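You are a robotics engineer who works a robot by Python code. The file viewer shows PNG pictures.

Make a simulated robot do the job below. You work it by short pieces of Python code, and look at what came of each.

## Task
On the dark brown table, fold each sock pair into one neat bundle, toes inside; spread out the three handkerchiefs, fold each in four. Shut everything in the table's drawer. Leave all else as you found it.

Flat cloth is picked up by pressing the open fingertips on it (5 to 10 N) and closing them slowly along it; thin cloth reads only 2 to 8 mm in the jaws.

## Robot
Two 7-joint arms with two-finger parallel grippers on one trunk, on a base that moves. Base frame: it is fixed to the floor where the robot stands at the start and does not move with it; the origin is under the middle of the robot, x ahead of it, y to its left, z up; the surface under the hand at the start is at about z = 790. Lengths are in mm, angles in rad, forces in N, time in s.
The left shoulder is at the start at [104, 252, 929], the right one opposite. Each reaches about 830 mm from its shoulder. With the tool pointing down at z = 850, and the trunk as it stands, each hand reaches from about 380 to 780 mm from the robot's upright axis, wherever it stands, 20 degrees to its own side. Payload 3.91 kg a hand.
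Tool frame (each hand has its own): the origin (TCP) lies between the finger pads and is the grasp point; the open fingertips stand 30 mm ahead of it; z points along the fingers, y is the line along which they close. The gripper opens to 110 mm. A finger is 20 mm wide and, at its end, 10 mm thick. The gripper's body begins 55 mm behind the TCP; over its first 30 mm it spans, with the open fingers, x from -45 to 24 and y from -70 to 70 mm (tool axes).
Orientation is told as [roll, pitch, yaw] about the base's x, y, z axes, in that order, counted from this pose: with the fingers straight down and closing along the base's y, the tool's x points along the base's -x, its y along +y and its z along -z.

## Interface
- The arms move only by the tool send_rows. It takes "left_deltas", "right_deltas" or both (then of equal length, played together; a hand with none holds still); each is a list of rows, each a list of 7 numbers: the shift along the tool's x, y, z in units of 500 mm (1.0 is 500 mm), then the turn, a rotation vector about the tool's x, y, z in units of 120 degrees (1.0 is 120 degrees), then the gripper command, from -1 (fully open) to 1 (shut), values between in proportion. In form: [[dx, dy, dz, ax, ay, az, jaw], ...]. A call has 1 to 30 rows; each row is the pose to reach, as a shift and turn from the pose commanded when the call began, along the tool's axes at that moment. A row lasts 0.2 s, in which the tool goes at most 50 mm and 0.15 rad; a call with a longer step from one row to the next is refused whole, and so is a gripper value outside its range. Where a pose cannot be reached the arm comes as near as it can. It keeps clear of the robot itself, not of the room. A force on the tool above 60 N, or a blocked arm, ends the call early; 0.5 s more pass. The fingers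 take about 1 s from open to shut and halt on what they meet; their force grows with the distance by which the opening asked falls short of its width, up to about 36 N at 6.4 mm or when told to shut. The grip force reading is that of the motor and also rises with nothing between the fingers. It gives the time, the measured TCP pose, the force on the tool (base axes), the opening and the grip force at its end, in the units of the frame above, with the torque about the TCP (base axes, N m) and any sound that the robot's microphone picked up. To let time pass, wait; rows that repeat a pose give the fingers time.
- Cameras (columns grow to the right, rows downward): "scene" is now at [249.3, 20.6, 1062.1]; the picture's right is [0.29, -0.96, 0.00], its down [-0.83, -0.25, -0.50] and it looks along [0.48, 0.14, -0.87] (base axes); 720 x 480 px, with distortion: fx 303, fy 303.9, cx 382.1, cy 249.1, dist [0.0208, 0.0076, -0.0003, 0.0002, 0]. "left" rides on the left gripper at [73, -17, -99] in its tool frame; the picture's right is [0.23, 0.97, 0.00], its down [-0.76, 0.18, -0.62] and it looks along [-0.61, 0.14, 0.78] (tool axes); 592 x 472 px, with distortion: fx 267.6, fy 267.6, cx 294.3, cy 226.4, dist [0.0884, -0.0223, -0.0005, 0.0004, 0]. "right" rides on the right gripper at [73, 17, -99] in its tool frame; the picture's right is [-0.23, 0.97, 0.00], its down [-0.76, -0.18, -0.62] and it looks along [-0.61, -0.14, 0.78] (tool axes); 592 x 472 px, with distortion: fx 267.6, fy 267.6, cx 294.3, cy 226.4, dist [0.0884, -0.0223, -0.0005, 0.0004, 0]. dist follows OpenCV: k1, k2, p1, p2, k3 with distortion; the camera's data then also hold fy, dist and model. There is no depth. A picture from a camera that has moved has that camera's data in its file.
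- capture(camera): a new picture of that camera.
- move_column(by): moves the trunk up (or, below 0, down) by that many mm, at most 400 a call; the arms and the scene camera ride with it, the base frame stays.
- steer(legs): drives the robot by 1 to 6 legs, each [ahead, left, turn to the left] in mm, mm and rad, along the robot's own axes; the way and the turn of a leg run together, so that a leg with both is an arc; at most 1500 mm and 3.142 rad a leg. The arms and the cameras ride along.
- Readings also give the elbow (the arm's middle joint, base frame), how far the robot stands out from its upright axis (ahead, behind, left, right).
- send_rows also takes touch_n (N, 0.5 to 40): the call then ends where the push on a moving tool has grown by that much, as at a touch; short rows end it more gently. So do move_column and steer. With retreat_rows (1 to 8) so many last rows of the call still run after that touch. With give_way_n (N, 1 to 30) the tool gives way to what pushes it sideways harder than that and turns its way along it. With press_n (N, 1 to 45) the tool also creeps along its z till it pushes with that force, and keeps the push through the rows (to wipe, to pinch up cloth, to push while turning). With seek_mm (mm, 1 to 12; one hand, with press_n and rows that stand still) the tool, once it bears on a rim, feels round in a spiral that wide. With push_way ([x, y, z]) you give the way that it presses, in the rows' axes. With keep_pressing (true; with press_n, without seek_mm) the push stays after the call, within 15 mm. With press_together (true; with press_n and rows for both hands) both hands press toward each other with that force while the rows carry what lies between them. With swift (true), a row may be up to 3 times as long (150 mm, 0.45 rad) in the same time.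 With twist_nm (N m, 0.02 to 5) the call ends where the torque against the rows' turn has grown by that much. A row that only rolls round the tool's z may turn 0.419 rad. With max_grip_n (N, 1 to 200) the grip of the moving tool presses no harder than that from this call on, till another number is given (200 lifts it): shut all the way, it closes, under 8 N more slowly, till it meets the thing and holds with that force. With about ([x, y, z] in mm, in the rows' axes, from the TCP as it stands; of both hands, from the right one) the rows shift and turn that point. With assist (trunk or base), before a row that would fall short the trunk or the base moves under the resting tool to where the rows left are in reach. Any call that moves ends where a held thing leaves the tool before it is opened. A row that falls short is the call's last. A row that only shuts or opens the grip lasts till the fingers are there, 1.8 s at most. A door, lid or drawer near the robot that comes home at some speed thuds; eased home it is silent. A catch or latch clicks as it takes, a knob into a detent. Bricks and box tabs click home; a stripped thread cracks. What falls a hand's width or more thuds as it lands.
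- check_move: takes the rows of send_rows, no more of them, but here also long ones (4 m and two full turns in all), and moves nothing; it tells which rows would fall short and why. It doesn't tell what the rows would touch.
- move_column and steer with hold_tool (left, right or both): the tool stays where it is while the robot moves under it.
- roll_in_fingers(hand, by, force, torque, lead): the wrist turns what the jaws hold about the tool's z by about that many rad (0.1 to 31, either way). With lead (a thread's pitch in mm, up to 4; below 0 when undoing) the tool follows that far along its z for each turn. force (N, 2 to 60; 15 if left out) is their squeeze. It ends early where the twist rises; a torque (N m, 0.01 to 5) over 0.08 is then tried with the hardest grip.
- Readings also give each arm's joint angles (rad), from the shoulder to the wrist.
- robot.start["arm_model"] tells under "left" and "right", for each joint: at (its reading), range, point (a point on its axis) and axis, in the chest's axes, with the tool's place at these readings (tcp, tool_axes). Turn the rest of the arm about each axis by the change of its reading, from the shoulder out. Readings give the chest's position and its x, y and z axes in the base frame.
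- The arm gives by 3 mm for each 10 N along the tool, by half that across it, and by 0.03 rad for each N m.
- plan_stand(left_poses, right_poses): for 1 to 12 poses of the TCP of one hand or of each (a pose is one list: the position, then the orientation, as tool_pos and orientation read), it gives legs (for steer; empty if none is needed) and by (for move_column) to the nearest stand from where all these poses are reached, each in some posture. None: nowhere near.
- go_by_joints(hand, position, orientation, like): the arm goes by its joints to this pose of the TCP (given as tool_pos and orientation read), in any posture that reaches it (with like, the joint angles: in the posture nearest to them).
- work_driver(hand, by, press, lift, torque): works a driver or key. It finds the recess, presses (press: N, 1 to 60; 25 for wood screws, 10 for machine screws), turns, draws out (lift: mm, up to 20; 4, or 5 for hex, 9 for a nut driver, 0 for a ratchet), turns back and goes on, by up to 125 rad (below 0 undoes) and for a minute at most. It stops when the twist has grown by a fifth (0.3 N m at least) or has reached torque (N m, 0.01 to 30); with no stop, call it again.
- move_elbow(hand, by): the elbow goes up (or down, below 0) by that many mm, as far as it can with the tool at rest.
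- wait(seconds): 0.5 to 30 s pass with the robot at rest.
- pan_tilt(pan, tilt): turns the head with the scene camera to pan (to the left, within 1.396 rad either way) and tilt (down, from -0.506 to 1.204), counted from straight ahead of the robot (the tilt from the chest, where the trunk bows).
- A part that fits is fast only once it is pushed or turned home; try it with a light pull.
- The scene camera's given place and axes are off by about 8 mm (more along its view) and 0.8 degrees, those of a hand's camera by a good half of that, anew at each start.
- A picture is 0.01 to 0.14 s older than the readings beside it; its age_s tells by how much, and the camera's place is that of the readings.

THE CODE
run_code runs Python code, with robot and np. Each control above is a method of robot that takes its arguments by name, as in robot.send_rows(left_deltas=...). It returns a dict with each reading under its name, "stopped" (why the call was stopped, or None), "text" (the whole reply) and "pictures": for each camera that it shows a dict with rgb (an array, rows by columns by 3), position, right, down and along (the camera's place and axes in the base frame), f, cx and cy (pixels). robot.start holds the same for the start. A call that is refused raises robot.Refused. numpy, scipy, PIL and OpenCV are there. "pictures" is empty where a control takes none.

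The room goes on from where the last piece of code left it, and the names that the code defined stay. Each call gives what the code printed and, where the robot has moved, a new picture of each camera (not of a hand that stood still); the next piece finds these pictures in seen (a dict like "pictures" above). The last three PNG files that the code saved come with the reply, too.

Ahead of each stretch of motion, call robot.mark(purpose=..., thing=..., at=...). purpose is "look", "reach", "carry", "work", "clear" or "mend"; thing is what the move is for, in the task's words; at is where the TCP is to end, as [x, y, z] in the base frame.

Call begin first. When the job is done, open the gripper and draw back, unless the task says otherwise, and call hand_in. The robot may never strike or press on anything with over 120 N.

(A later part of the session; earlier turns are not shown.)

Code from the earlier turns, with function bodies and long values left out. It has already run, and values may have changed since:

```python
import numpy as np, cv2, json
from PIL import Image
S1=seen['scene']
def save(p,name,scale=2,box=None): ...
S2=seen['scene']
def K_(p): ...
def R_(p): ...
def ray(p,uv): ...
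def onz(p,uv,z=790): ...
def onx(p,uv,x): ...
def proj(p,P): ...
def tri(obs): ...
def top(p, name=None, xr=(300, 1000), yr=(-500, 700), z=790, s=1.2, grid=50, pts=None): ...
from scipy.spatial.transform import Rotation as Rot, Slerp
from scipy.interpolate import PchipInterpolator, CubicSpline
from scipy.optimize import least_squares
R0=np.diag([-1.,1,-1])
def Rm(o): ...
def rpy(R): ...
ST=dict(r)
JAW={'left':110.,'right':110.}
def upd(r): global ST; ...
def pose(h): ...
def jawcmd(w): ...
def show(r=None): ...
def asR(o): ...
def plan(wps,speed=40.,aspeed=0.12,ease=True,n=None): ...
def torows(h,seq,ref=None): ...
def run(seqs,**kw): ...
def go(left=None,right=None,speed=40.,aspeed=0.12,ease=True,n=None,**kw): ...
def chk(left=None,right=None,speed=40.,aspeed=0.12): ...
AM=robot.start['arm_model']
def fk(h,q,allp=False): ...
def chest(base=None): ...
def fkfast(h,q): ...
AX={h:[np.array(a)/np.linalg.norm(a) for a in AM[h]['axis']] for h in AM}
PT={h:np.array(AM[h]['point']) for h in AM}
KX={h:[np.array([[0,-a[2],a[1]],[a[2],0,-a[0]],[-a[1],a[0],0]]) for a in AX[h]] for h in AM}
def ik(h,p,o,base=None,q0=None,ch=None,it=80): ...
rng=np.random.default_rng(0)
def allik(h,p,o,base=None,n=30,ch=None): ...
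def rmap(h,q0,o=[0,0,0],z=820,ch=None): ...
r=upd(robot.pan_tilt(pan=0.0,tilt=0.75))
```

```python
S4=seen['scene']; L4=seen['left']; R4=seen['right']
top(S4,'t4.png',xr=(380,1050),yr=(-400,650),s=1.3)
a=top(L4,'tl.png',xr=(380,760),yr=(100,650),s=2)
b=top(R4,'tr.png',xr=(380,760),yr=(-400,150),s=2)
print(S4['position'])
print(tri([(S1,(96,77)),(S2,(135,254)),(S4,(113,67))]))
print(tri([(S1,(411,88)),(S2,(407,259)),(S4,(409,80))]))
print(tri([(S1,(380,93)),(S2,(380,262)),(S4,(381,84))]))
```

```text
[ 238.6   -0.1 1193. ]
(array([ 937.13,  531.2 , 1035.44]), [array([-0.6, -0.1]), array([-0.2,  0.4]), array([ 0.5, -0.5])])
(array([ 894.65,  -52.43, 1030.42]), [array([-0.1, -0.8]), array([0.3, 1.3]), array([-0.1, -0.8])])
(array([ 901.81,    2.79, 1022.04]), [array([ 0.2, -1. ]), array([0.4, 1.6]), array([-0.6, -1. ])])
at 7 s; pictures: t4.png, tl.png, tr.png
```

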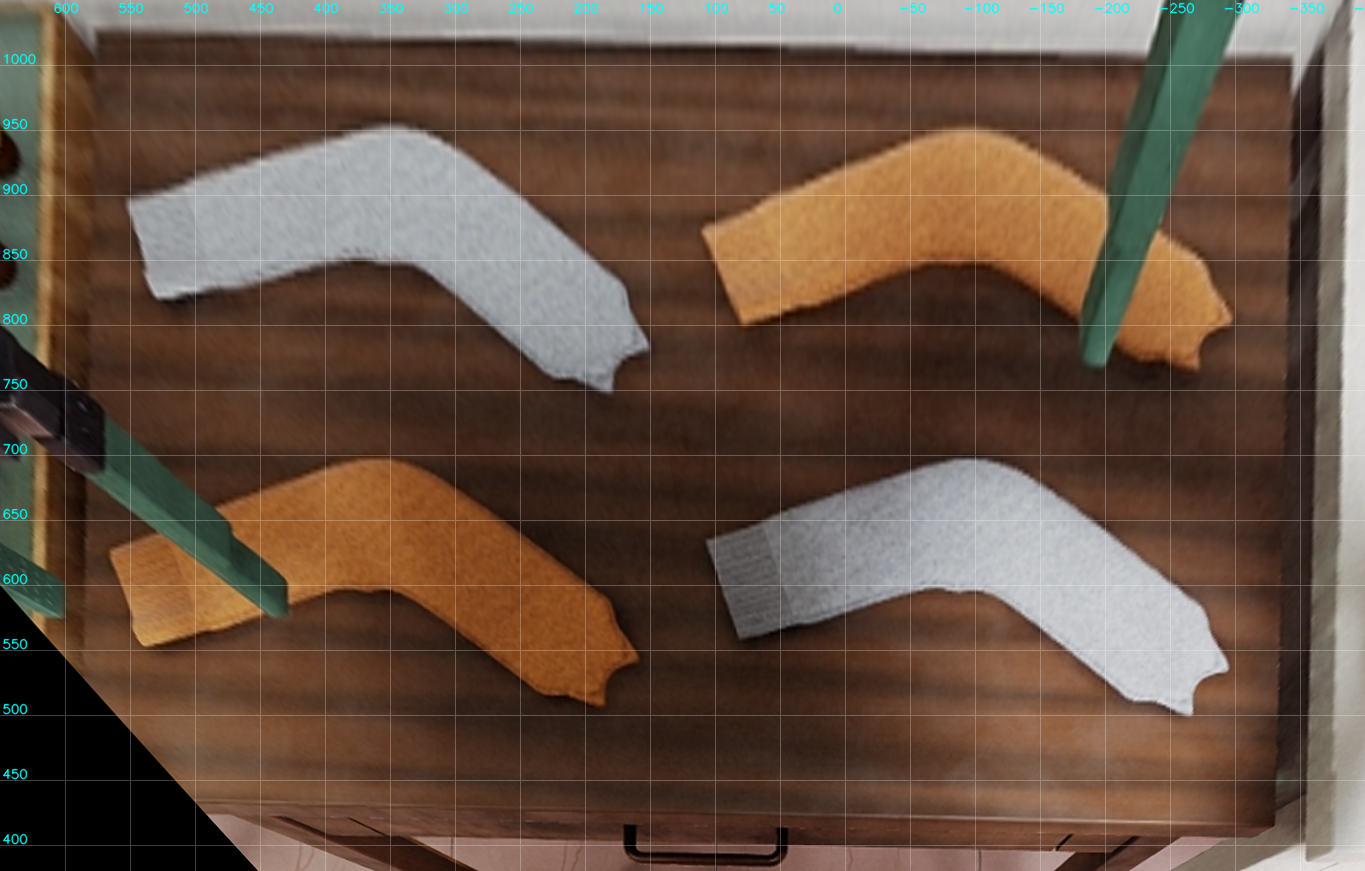

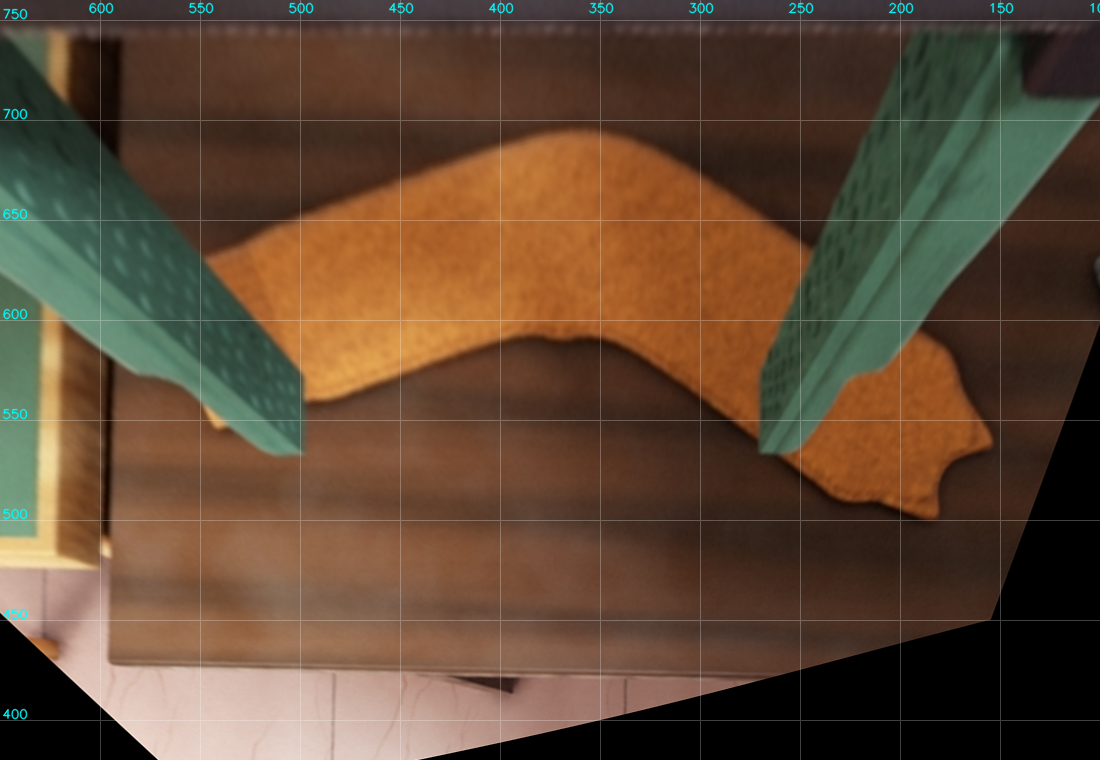

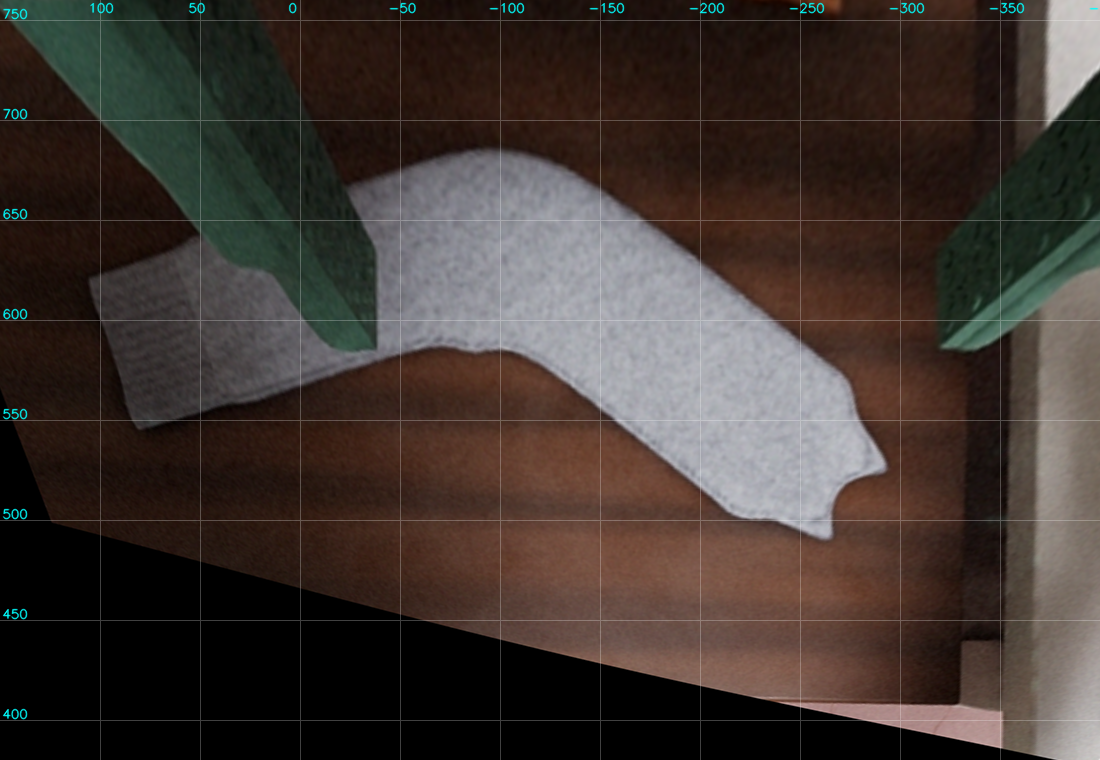

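```python
qL2=[2.45,0.65,-1.4,1.7,1.8,-1.8,1.2]
rmap('left',None); rmap('left',qL2)
for h,q0 in (('left',qL2),('right',None)):
    s=1 if h=='left' else -1
    for yaw in (-1.57,-0.7,0,0.7,1.57):
        q,e,pts=ik(h,[550,130*s,820],[0,0,yaw],[0,0],q0); print(h,yaw,q,round(e),pts[3].round())
save(L4,'a.png',5,(130,120,230,220)); save(R4,'b.png',5,(370,110,470,210))
im=np.hstack([cv2.resize(p['rgb'][y:y+80,x:x+80],None,fx=5,fy=5,interpolation=cv2.INTER_CUBIC) for p,x,y in ((L4,130,130),(L4,360,180),(R4,150,165),(R4,380,115))])
Image.fromarray(im).save('c.png')
for h,p in (('left',L4),('right',R4)):
    t,R=pose(h)
    print(h,[np.round(proj(p,t+R@np.array([x,y,30])),1).tolist() for y in (-65,-55,55,65) for x in (10,-10)])
```

```text
550  500  450  400  350  300  250  200  150  100   50    0  -50 -100 -150 -200
 800   119  114  175  138  202  203  236  271  309  351  387  422  475  499  509  603
 750    79   71   74  154   86  148  179  216  250  295  342  354  413  442  478  519
 700    39   26   19   23   51   79  114  143  184  189  300  325  397  430  460  526
 650     1    0    0    0    0    0   33   58  130  171  215  265  358  396  471  508
 600     0    0    0    0    0    0    0    6   78  113  194  216  368  346  416  459
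 550     0    0    0    0    0    0    0    0   21   87  197  205  262  347  411  451
 500     0    0    0    0    0    0    0    0    0   56  193  220  217  401  343  419
 450     0    0    0    0    0    0    0    0    0   32  164  209  204  302  388  478
 400     0    0    0    0    0    0    0    0    0   10   85  137  208  282  343  442
 350     0    0    0    0    0    0    0    0    0    8  223  162  283  257  330  424
 300     0    0    0    0   21   35   41   36   23   68   87  154  204  261  350  420
 250     0    0    3   33   59   76   83   77   61   55  107  218  220  278  416  393
       550  500  450  400  350  300  250  200  150  100   50    0  -50 -100 -150 -200
 800   314  218  175  119  173  225  119  136  210  183  198  141  199  158  152  175
 750   204  196  123  108  116   77   36  108   63  154  134  111  182  134  166  209
 700   158   38    7    0    0    0    0    0    0    0    5   32  126   57   82  113
 650     0    0    0    0    0    0    0    0    0    0    0    0    0   56  107  162
 600     0    0    0    0    0    0    0    0    0    0    0    0    0    0   21   97
 550     0    0    0    0    0    0    0    0    0    0    0    0    0    0    0   35
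 500     0    0    0    0    0    0    0    0    0    0    0    0    0    0    0   20
 450     0    0    0    0    0    0    0    0    0    0    0    0    0    0    0    1
 400     0    0    0    0    0    0    0    0    0    0    0    0    0    0    0    0
 350     0    0    0    0    0    0    0    0    0    0    0    0    0    0    0    0
 300     0    0    0    0   21   35   41   36   23    2    0    0    0    0    0    4
 250     0    0    3   33   59   76   83   77   60   36    6    0    0    0    0   50
left -1.57 [ 2.11  0.53 -1.54  1.63  1.52 -1.57 -0.47] 0 [ 384.  390. 1012.]
left -0.7 [ 2.12  0.53 -1.57  1.63  1.53 -1.56  0.4 ] 0 [ 384.  390. 1016.]
left 0 [ 2.14  0.53 -1.59  1.63  1.55 -1.54  1.1 ] 0 [ 384.  390. 1020.]
left 0.7 [ 2.16  0.52 -1.61  1.63  1.56 -1.52  1.8 ] 0 [ 384.  390. 1025.]
left 1.57 [ 2.18  0.52 -1.64  1.63  1.58 -1.5   2.67] 0 [ 384.  390. 1030.]
right -1.57 [ 1.99  0.5  -1.38  1.63 -1.72  1.68 -0.47] 0 [ 386. -390.  981.]
right -0.7 [ 1.98  0.5  -1.37  1.63 -1.73  1.69 -1.34] 0 [ 386. -390.  979.]
right 0 [ 1.98  0.5  -1.36  1.63 -1.73  1.69 -2.04] 0 [ 386. -389.  977.]
right 0.7 [ 1.97  0.5  -1.36  1.63 -1.73  1.7  -2.74] 0 [ 386. -389.  976.]
right 1.57 [ 2.87  0.63 -2.43  1.89 -1.59  0.97 -2.96] 256 [ 327. -470. 1109.]
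left [[167.6, 141.5], [170.3, 177.7], [189.4, 146.5], [190.1, 181.7], [394.8, 190.5], [379.3, 218.8], [411.8, 193.9], [395.0, 221.8]]
right [[176.4, 195.2], [193.2, 222.9], [193.4, 191.8], [208.9, 219.9], [398.5, 147.8], [397.8, 182.9], [420.3, 142.8], [417.7, 178.9]]
at 7 s; pictures: a.png, b.png, c.png
```

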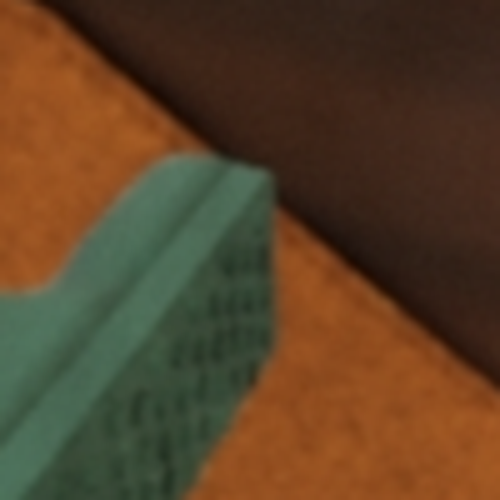

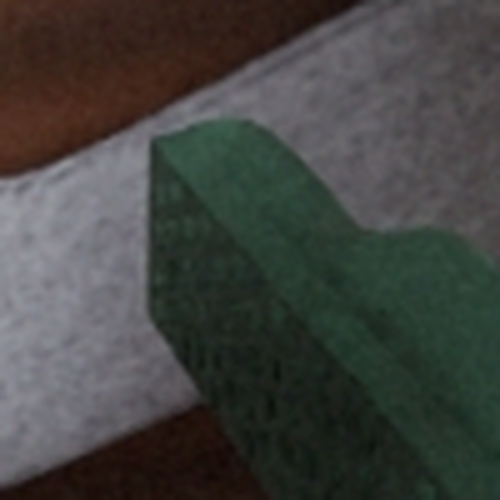

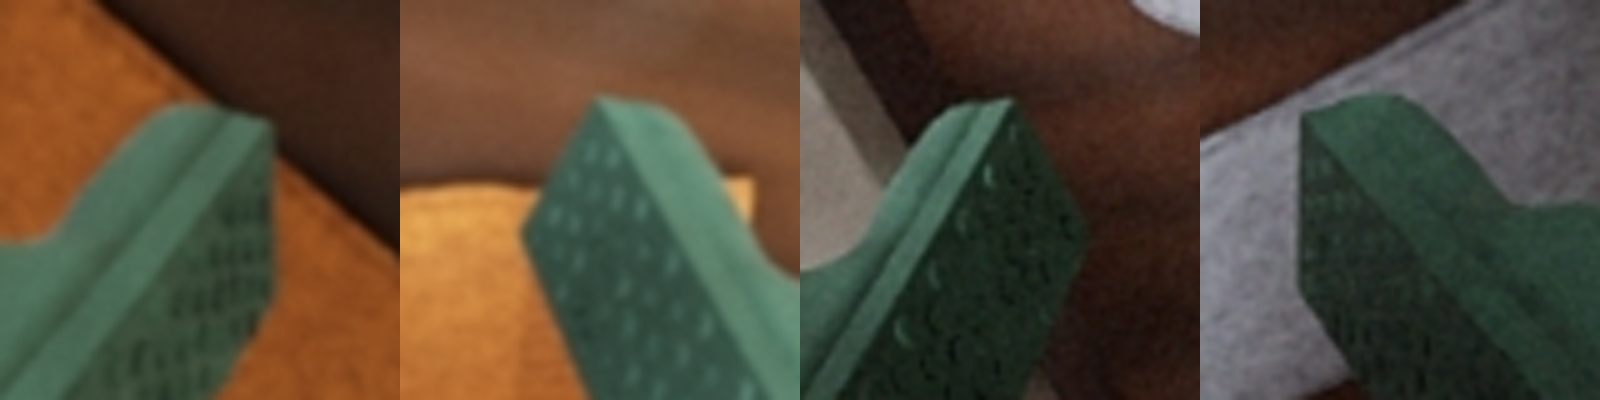

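```python
CAL={}
def fitcam(h,p,obs):
    t,R=pose(h); P=np.array([[10,-55,30],[-10,-55,30],[10,55,30],[-10,55,30]],float)@R.T+t
    def f(x):
        return np.r_[((proj(corr(p,x),P)-obs)/0.7).ravel(), x[:3]/3.0, x[3:]/0.005]
    s=least_squares(f,np.zeros(6),x_scale=[1,1,1,.001,.001,.001]); print(h,s.x[:3],np.degrees(s.x[3:]),s.fun[:8]*.7); return s.x
def corr(p,x):
    R=R_(p); q=dict(p); q['position']=np.array(p['position'],float)+R.T@x[:3]
    R2=Rot.from_rotvec(x[3:]).as_matrix().T@R; q['right'],q['down'],q['along']=R2; return q
CAL['left']=fitcam('left',L4,np.array([[184.4,154.4],[184.4,190.2],[399.6,198.8],[383.8,226.2]]))
CAL['right']=fitcam('right',R4,np.array([[191.8,184.2],[207.6,211.6],[399.8,137.2],[399.6,171.6]]))
CAL['scene']=np.zeros(6)
print('L',onz(corr(L4,CAL['left']),[[68,91],[44,126],[561,118]],792)); print('S',onz(S4,[[262,322],[286,303]],792))
print('R',onz(corr(R4,CAL['right']),[[197,102],[190,138],[523,72],[527,135]],792)); print('S',onz(S4,[[557,326],[566,307],[334,296],[325,263]],792))
q,e,pts=ik('left',[700,268,920],[0,-0.2,0.23],None,qL2); print(q,e,pts[3])
robot.mark(purpose="reach", thing="far grey sock", at=[700,268,920])
r=upd(robot.go_by_joints(hand='left',position=[700,268,920],orientation=[0,-0.2,0.23],like=list(map(float,q)))); show(r)
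```

```text
left [-0.1  -5.12  6.58] [ 0.04 -0.02  0.25] [-0.39 -0.44  0.93  0.    0.03 -0.52 -0.6   0.95]
right [0.05 4.25 1.82] [-0.16 -0.03  0.27] [ 0.04 -0.99  0.28  0.7   0.13 -0.82 -0.42  1.38]
L [[495.77 189.59 792.  ]
 [530.03 163.18 792.  ]
 [427.28 583.18 792.  ]]
S [[505.43 184.58 792.  ]
 [541.2  156.17 792.  ]]
R [[ 495.02 -264.52  792.  ]
 [ 530.61 -292.05  792.  ]
 [ 552.86   81.8   792.  ]
 [ 627.4   106.11  792.  ]]
S [[ 498.65 -265.41  792.  ]
 [ 533.7  -294.45  792.  ]
 [ 555.3    79.78  792.  ]
 [ 631.98  105.3   792.  ]]
[ 2.28  0.51 -1.53  1.04  1.47 -1.56  0.75] 0.06457546700846578 [ 385.47  387.86 1064.97]
t 13.0 stopped: None base [-0.4, 4.3, -0.004] chest [65.9, -0.1, 1039.4]
  left [700.5, 268.2, 920.6] [0.002, -0.197, 0.231] F [-0.1, 0.5, 0.1] w 110.0 g 0.0 elb [386.9, 386.1, 1056.0] q [2.246, 0.503, -1.454, 1.028, 1.414, -1.595, 0.745]
  right [505.4, -155.7, 1024.2] [0.003, -0.009, 0.0] F [0.1, 0.3, 0.2] w 110.0 g 0.1 elb [377.0, -402.1, 1077.1] q [2.293, 0.55, -1.169, 1.689, -1.401, 2.011, -1.943]
at 13 s; pictures: scene, left
```

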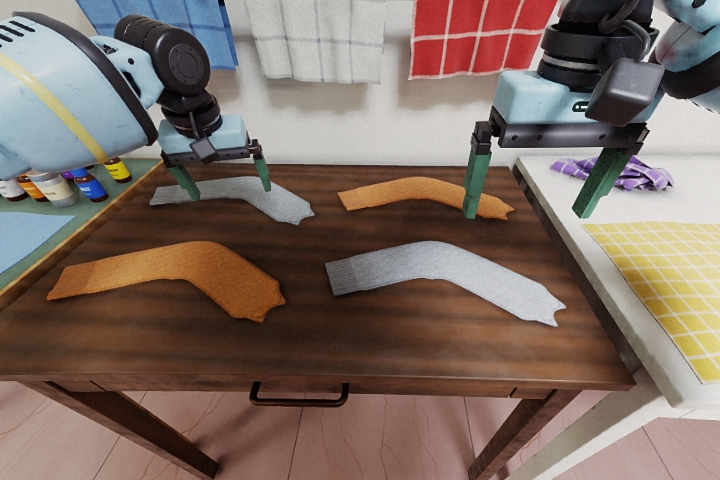

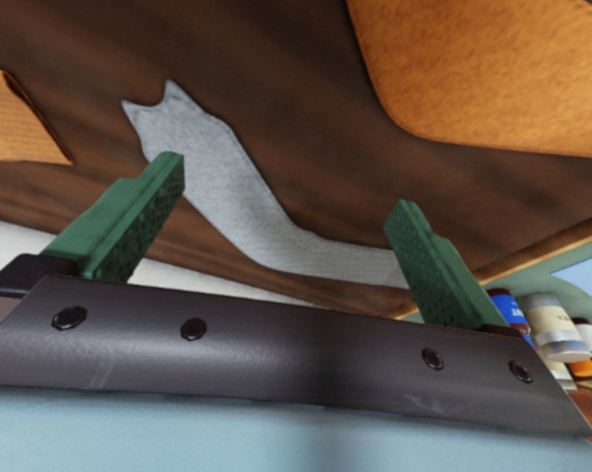

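```python
def drive(x,y,th=0.0,**kw):
    b=ST['robot x, y, heading']; c,s=np.cos(b[2]),np.sin(b[2]); dx,dy=x-b[0],y-b[1]
    return upd(robot.steer(legs=[[float(c*dx+s*dy),float(-s*dx+c*dy),float(th-b[2])]],**kw))
def cam(name,fresh=True):
    p=robot.capture(camera=name)['pictures'][name] if fresh else seen[name]
    return corr(p,CAL[name])
robot.mark(purpose="reach", thing="far grey sock", at=[845,514,920])
r=drive(145,250); show(r)
if not r['stopped']:
    chk(left=[([858,510,865],[0,-0.2,0.23],46)],right=[([785,195,865],[0,-0.2,-0.64],46)])
top(cam('scene'),'t.png',xr=(600,1050),yr=(50,650),s=2);
```

```text
t 16.1 stopped: None base [144.0, 250.1, 0.004] chest [208.8, 248.3, 1039.6]
  left [841.3, 519.4, 919.7] [0.0, -0.197, 0.236] F [0.2, -0.1, -0.3] w 110.0 g 0.1 elb [528.1, 635.9, 1055.1] q [2.244, 0.504, -1.452, 1.031, 1.414, -1.595, 0.747]
  right [649.0, 94.8, 1024.0] [0.003, -0.009, 0.003] F [0.1, 0.2, 0.3] w 110.0 g 0.0 elb [522.1, -153.2, 1077.1] q [2.293, 0.55, -1.169, 1.689, -1.401, 2.011, -1.943]
7 rows: every row is in reach
at 16 s; pictures: scene, right, left, t.png
```

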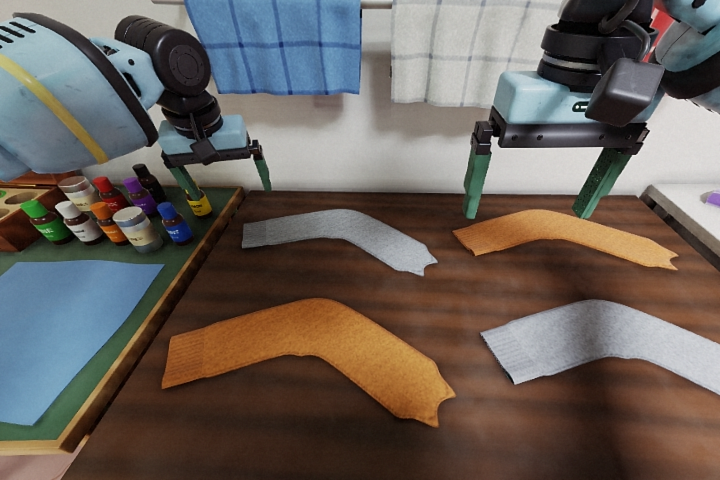

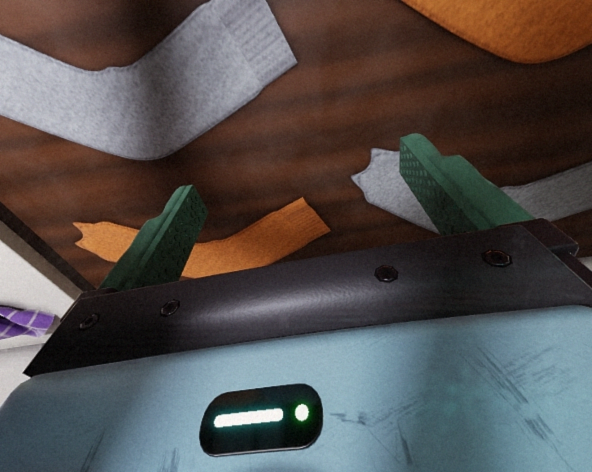

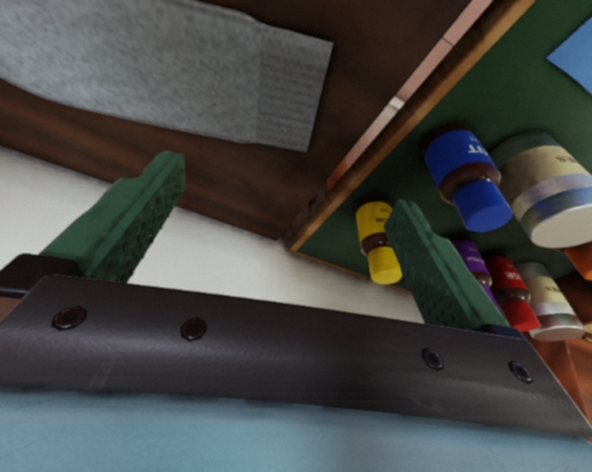

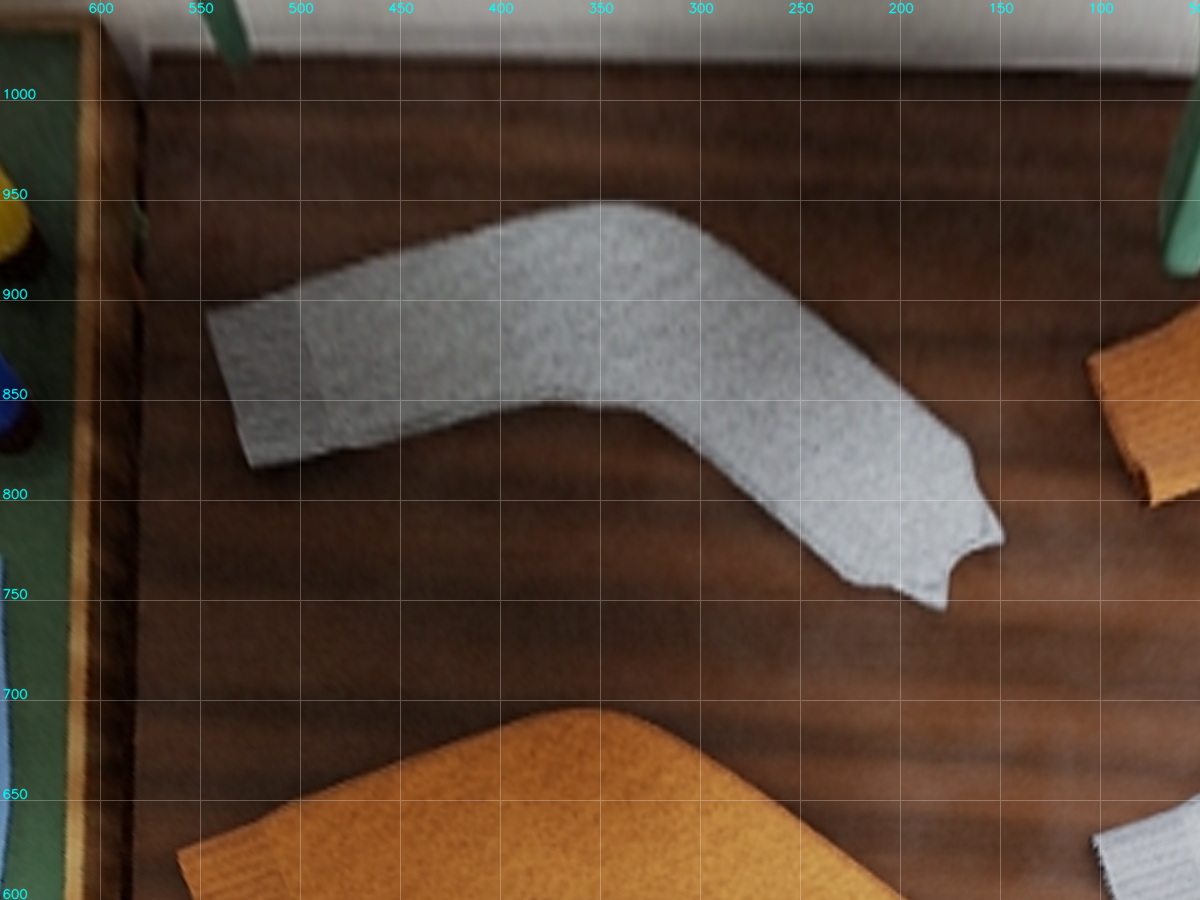

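```python
S5=seen['scene']; L5=seen['left']; R5=seen['right']
pl=corr(L5,CAL['left']); pr=corr(R5,CAL['right'])
cf=onz(pl,[[334,41],[307,152]],793); print('cuff',cf)
print('toe',onz(pr,[[372,148],[351,177]],793),'near cuff',onz(pr,[[297,63]],793))
def TCP(tip,o): return np.array(tip,float)-30*Rm(o)[:,2]
c=cf.mean(0); ax=np.array([np.sin(0.25),-np.cos(0.25),0]); gl=c+32*ax; print(gl)
oL=[0,-0.2,0.25]; oR=[0,-0.2,-0.64]
robot.mark(purpose="reach", thing="far grey sock", at=TCP([gl[0],gl[1],803],oL).tolist())
r=go(left=[(TCP([gl[0]-3,gl[1],835],oL),oL,46)],right=[(TCP([778,190,850],oR),oR,46)]); show(r)
top(cam('left'),'tl.png',xr=(790,950),yr=(420,600),s=4,grid=20,pts=[gl]);
top(cam('right'),'tr.png',xr=(720,880),yr=(110,290),s=4,grid=20);
```

```text
cuff [[802.06 522.55 793.  ]
 [879.59 545.29 793.  ]]
toe [[739.16 177.22 793.  ]
 [774.19 147.62 793.  ]] near cuff [627.85 104.4  793.  ]
[848.74 502.91 793.  ]
t 18.0 stopped: None base [144.1, 250.3, 0.004] chest [208.9, 248.0, 1038.5]
  left [840.5, 500.6, 864.7] [0.002, -0.197, 0.251] F [0.1, 0.1, 0.3] w 46.2 g 0.0 elb [531.1, 632.0, 1026.9] q [2.157, 0.49, -1.466, 1.073, 1.368, -1.52, 0.824]
  right [773.5, 193.4, 879.8] [0.0, -0.199, -0.641] F [0.2, 0.4, 0.2] w 46.2 g 0.1 elb [558.1, -30.7, 1056.1] q [2.257, 0.176, -1.595, 1.197, -1.686, 1.613, -1.482]
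  > left joints allow a turn about the tool's z of: [3.84, -2.094]
  > right joints allow a turn about the tool's z of: [4.538, -1.396]
at 18 s; pictures: scene, right, left, tl.png, tr.png
```

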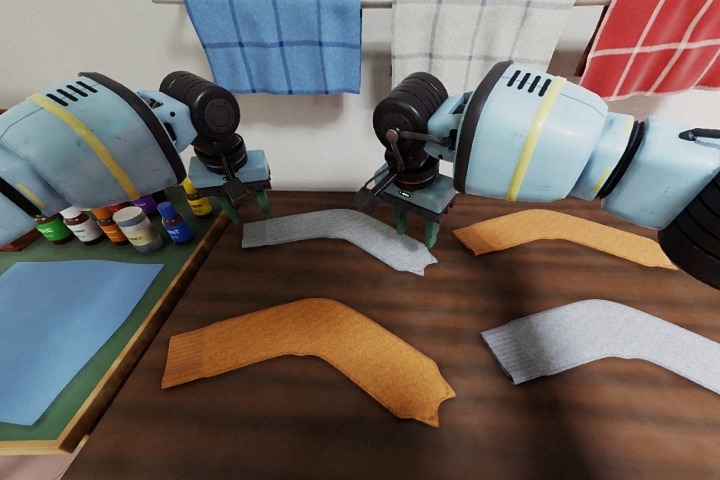

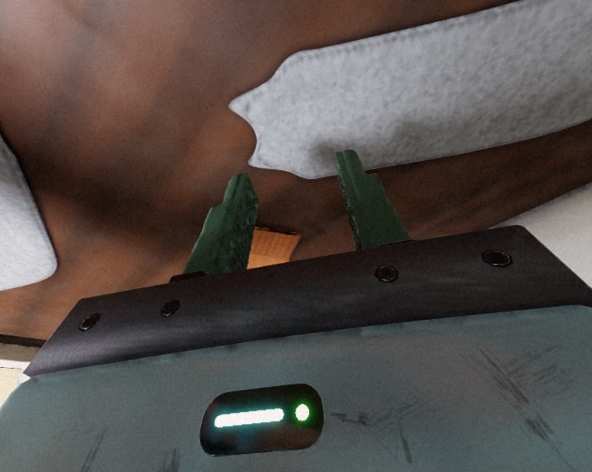

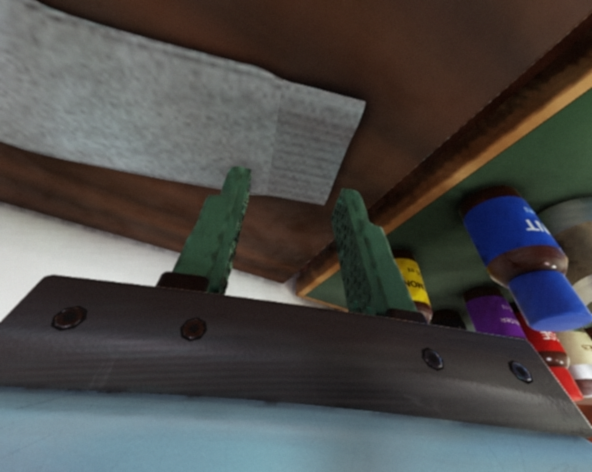

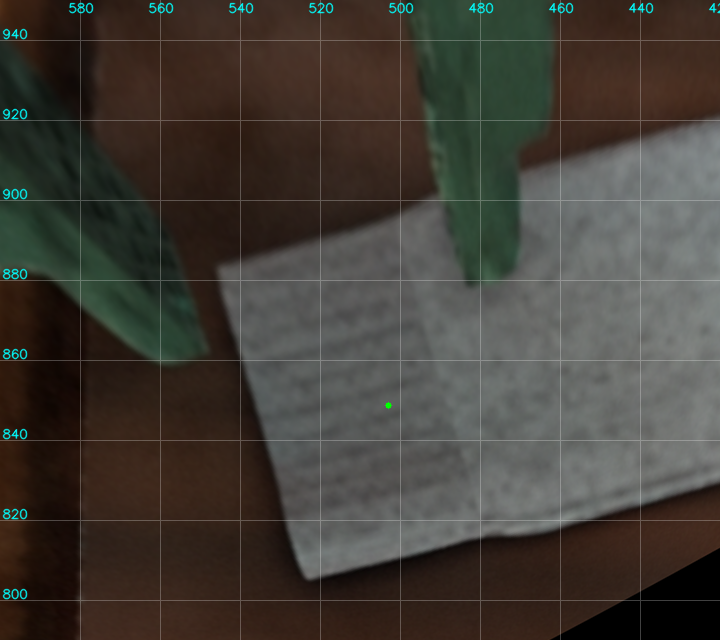

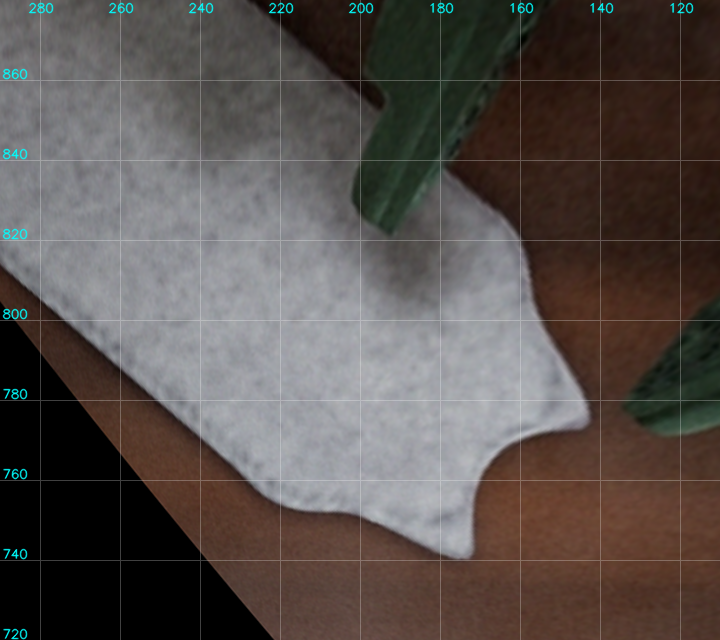

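```python
def hold(h,jaws): return [[0,0,0,0,0,0,jawcmd(j)] for j in jaws]
def pinch(hands,press=7,nclose=8,pre=2,post=2,w1=0):
    a={h+'_deltas':hold(h,[JAW[h]]*pre+list(np.linspace(JAW[h],w1,nclose+1)[1:])+[w1]*post) for h in hands}
    R=pose(hands[0])[1]; pw=R.T@np.array([0,0,-1.])
    r=upd(robot.send_rows(**a,press_n=press,push_way=list(map(float,pw))))
    for h in hands: JAW[h]=w1
    return r
gL=np.array([852,503,803.]); gR=np.array([786,193,803.])
robot.mark(purpose="reach", thing="far grey sock", at=TCP(gL,oL).tolist())
r=go(left=[(TCP(gL,oL),oL,46)],right=[(TCP(gR,oR),oR,46)],speed=25); show(r)
robot.mark(purpose="work", thing="far grey sock", at=TCP(gL-[0,0,10],oL).tolist())
r=pinch(['left','right']); show(r)
```

```text
t 19.1 stopped: None base [144.1, 250.3, 0.004] chest [208.9, 248.1, 1038.5]
  left [845.5, 502.2, 831.6] [0.0, -0.206, 0.25] F [0.1, -0.1, 0.0] w 46.2 g 0.1 elb [532.0, 630.0, 1010.0] q [2.103, 0.483, -1.468, 1.051, 1.335, -1.461, 0.813]
  right [780.8, 197.2, 832.3] [0.0, -0.201, -0.639] F [0.2, 0.2, 0.0] w 46.2 g 0.0 elb [559.8, -22.9, 1031.0] q [2.185, 0.152, -1.63, 1.152, -1.733, 1.541, -1.492]
  > left joints allow a turn about the tool's z of: [3.84, -2.269]
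  > right joints allow a turn about the tool's z of: [4.538, -1.396]
t 27.6 stopped: None base [144.1, 250.3, 0.004] chest [208.0, 248.1, 1038.7]
  left [845.2, 501.8, 825.4] [0.0, -0.206, 0.25] F [0.5, -0.2, 5.7] w 5.5 g 4.8 elb [531.9, 628.8, 1006.1] q [2.087, 0.48, -1.463, 1.045, 1.325, -1.456, 0.812]
  right [780.1, 197.3, 826.0] [0.007, -0.201, -0.644] F [1.3, 1.7, 7.4] w 4.6 g 4.8 elb [559.9, -24.0, 1027.1] q [2.173, 0.155, -1.632, 1.157, -1.742, 1.527, -1.484]
  > left joints allow a turn about the tool's z of: [3.84, -2.269]
  > right joints allow a turn about the tool's z of: [4.538, -1.396]
at 28 s; pictures: scene, right, left
```

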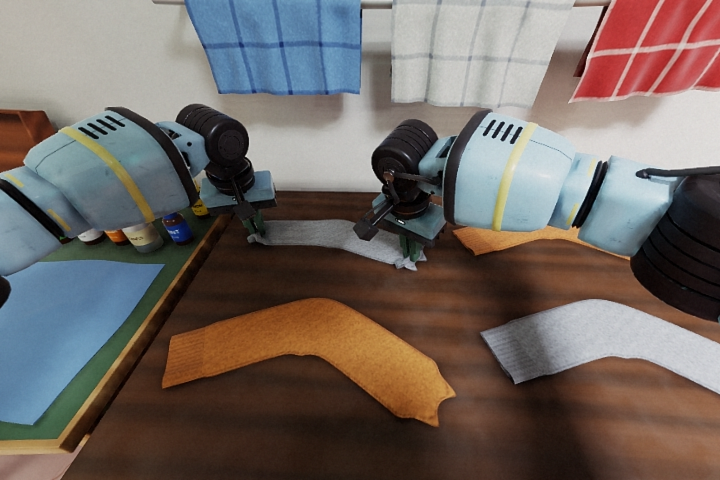

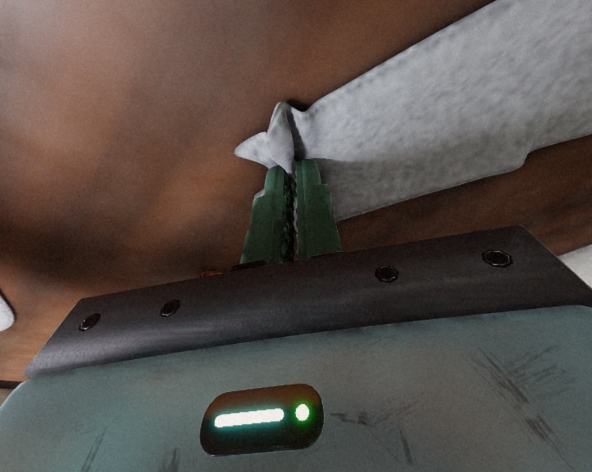

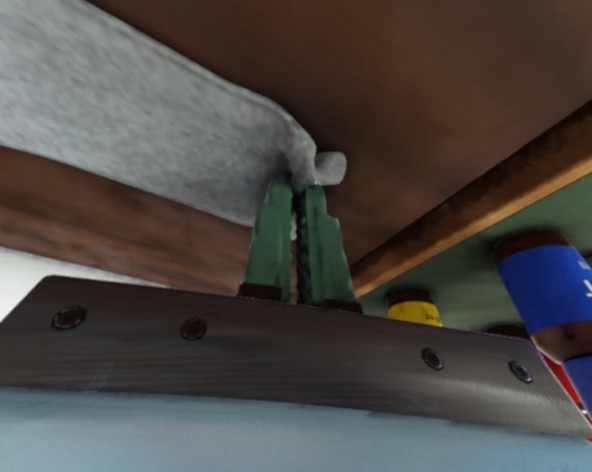

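```python
robot.mark(purpose="carry", thing="far grey sock", at=[740,440,975])
oL2=[0,-0.1,0.25]; oR2=[0,-0.1,-0.62]
r=go(left=[([835,488,880],oL,0),([740,440,975],oL2,0)],right=[([780,210,880],oR,0),([688,166,975],oR2,0)],speed=30); show(r)
```

```text
t 29.7 stopped: None base [144.1, 250.3, 0.004] chest [209.1, 247.9, 1038.4]
  left [740.6, 440.9, 970.6] [0.0, -0.094, 0.25] F [0.0, 0.3, 0.1] w 5.2 g 4.3 elb [519.9, 651.0, 1069.0] q [2.288, 0.55, -1.351, 1.445, 1.552, -1.824, 1.138]
  right [689.5, 165.3, 970.8] [-0.005, -0.102, -0.618] F [0.0, 0.1, 0.1] w 3.1 g 35.8 elb [537.9, -95.1, 1107.0] q [2.416, 0.372, -1.515, 1.545, -1.44, 1.749, -1.337]
  > left joints allow a turn about the tool's z of: [4.014, -1.745]
  > right joints allow a turn about the tool's z of: [4.363, -1.571]
at 30 s; pictures: scene, right, left
```

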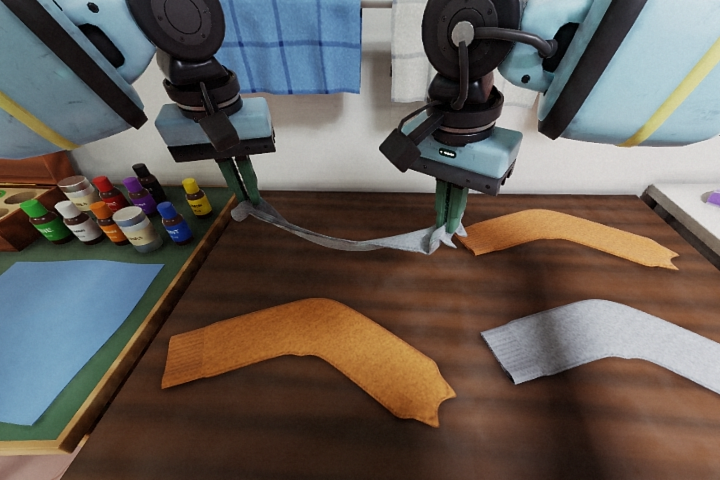

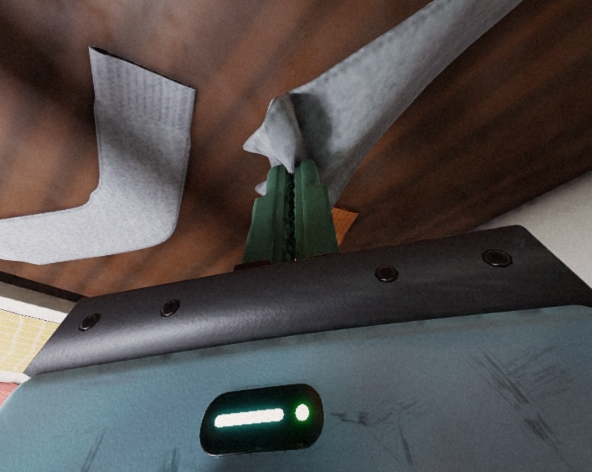

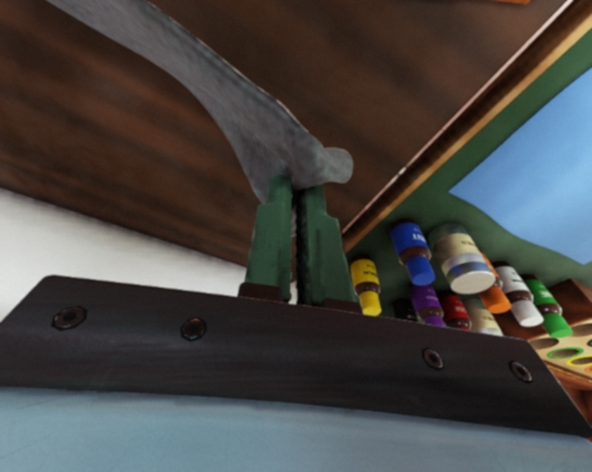

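```python
robot.mark(purpose="carry", thing="far grey sock", at=[640,45,970])
r=drive(45,-140); show(r)
top(cam('scene'),'t.png',xr=(420,800),yr=(-380,200),s=2);
```

```text
t 33.9 stopped: None base [42.6, -139.1, 0.005] chest [110.1, -139.6, 1038.6]
  left [641.9, 53.9, 970.3] [-0.002, -0.094, 0.25] F [0.2, -0.1, -0.2] w 5.2 g 3.7 elb [420.0, 263.0, 1069.0] q [2.288, 0.55, -1.351, 1.443, 1.55, -1.822, 1.134]
  right [590.3, -221.5, 971.0] [-0.005, -0.101, -0.616] F [0.3, 0.0, 0.2] w 3.1 g 35.3 elb [439.1, -481.9, 1108.1] q [2.417, 0.37, -1.515, 1.545, -1.44, 1.749, -1.337]
at 35 s; pictures: scene, right, left, t.png
```

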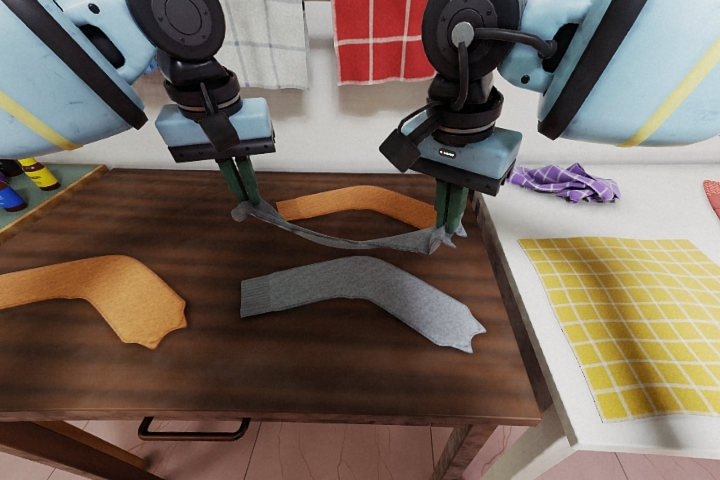

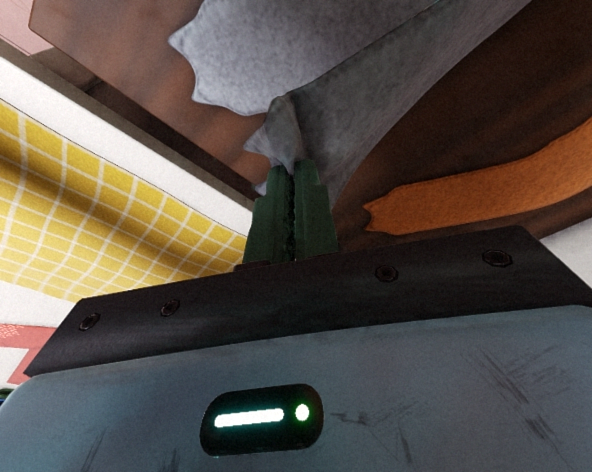

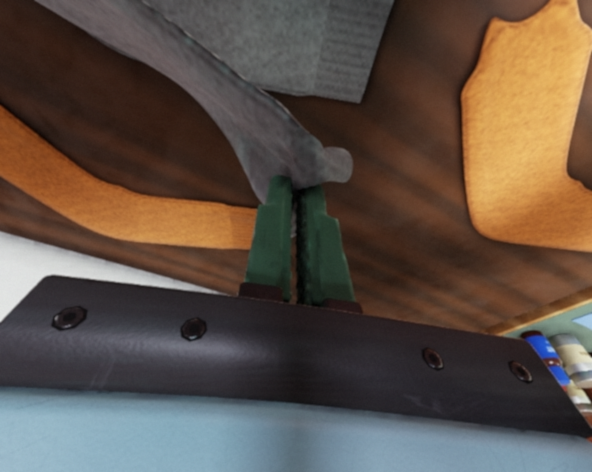

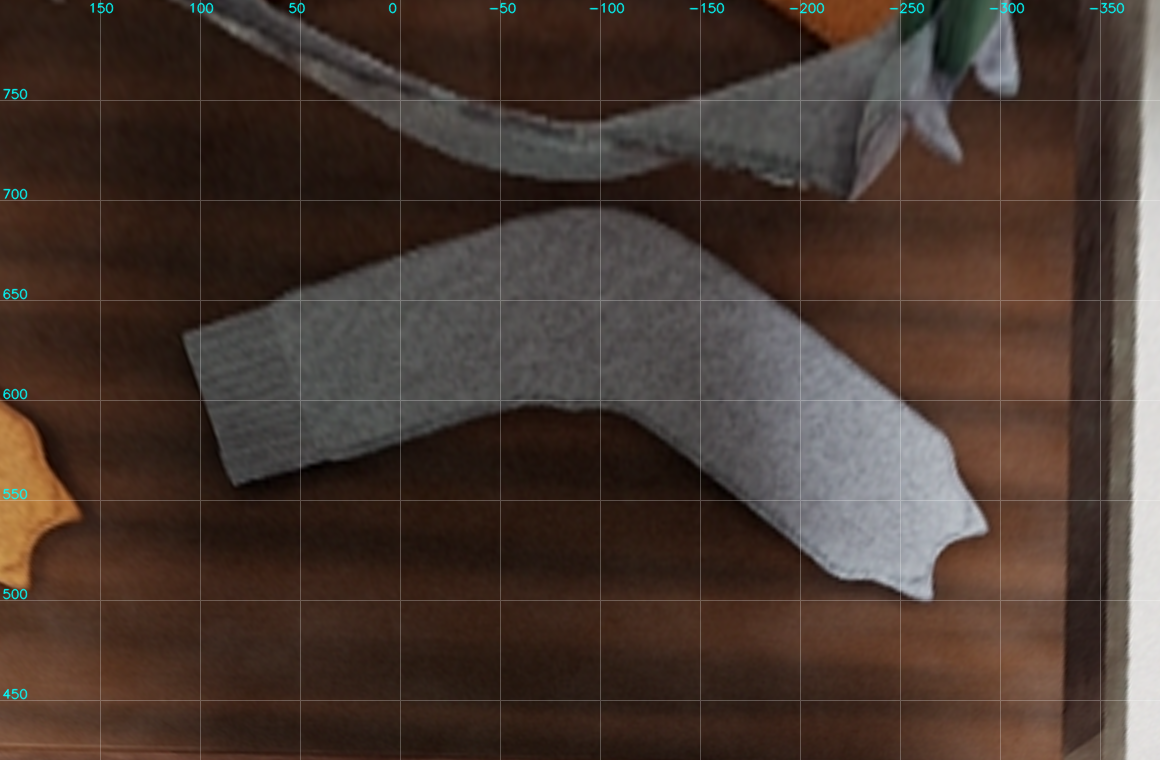

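```python
robot.mark(purpose="carry", thing="far grey sock", at=[600,42,835])
oL=[0,-0.12,0.27]; oR=[0,-0.12,-0.62]
fL=np.array([602.8,42.7,804]); fR=np.array([552.6,-226.3,804])
r=go(left=[(TCP(fL+[57,-3,115],oL),oL,0),(TCP(fL+[30,-5,55],oL),oL,0),(TCP(fL,oL),oL,0)],
     right=[(TCP(fR+[57,-10,115],oR),oR,0),(TCP(fR+[30,-5,55],oR),oR,0),(TCP(fR,oR),oR,0)],speed=18); show(r)
top(cam('scene'),'t.png',xr=(420,800),yr=(-380,200),s=2);
```

```text
t 37.1 stopped: None base [42.6, -139.3, 0.005] chest [109.6, -140.0, 1038.7]
  left [599.0, 41.1, 834.1] [0.0, -0.122, 0.269] F [0.2, -0.1, 0.7] w 5.2 g 3.8 elb [406.1, 291.0, 999.9] q [2.059, 0.649, -1.438, 1.742, 1.377, -1.623, 1.34]
  right [549.6, -225.0, 834.3] [0.004, -0.122, -0.617] F [0.3, 0.4, 0.7] w 3.1 g 36.0 elb [441.0, -507.1, 1037.9] q [2.208, 0.447, -1.632, 1.817, -1.66, 1.567, -1.147]
  > left joints allow a turn about the tool's z of: [4.363, -1.745]
  > right joints allow a turn about the tool's z of: [4.189, -1.745]
at 37 s; pictures: scene, right, left, t.png
```

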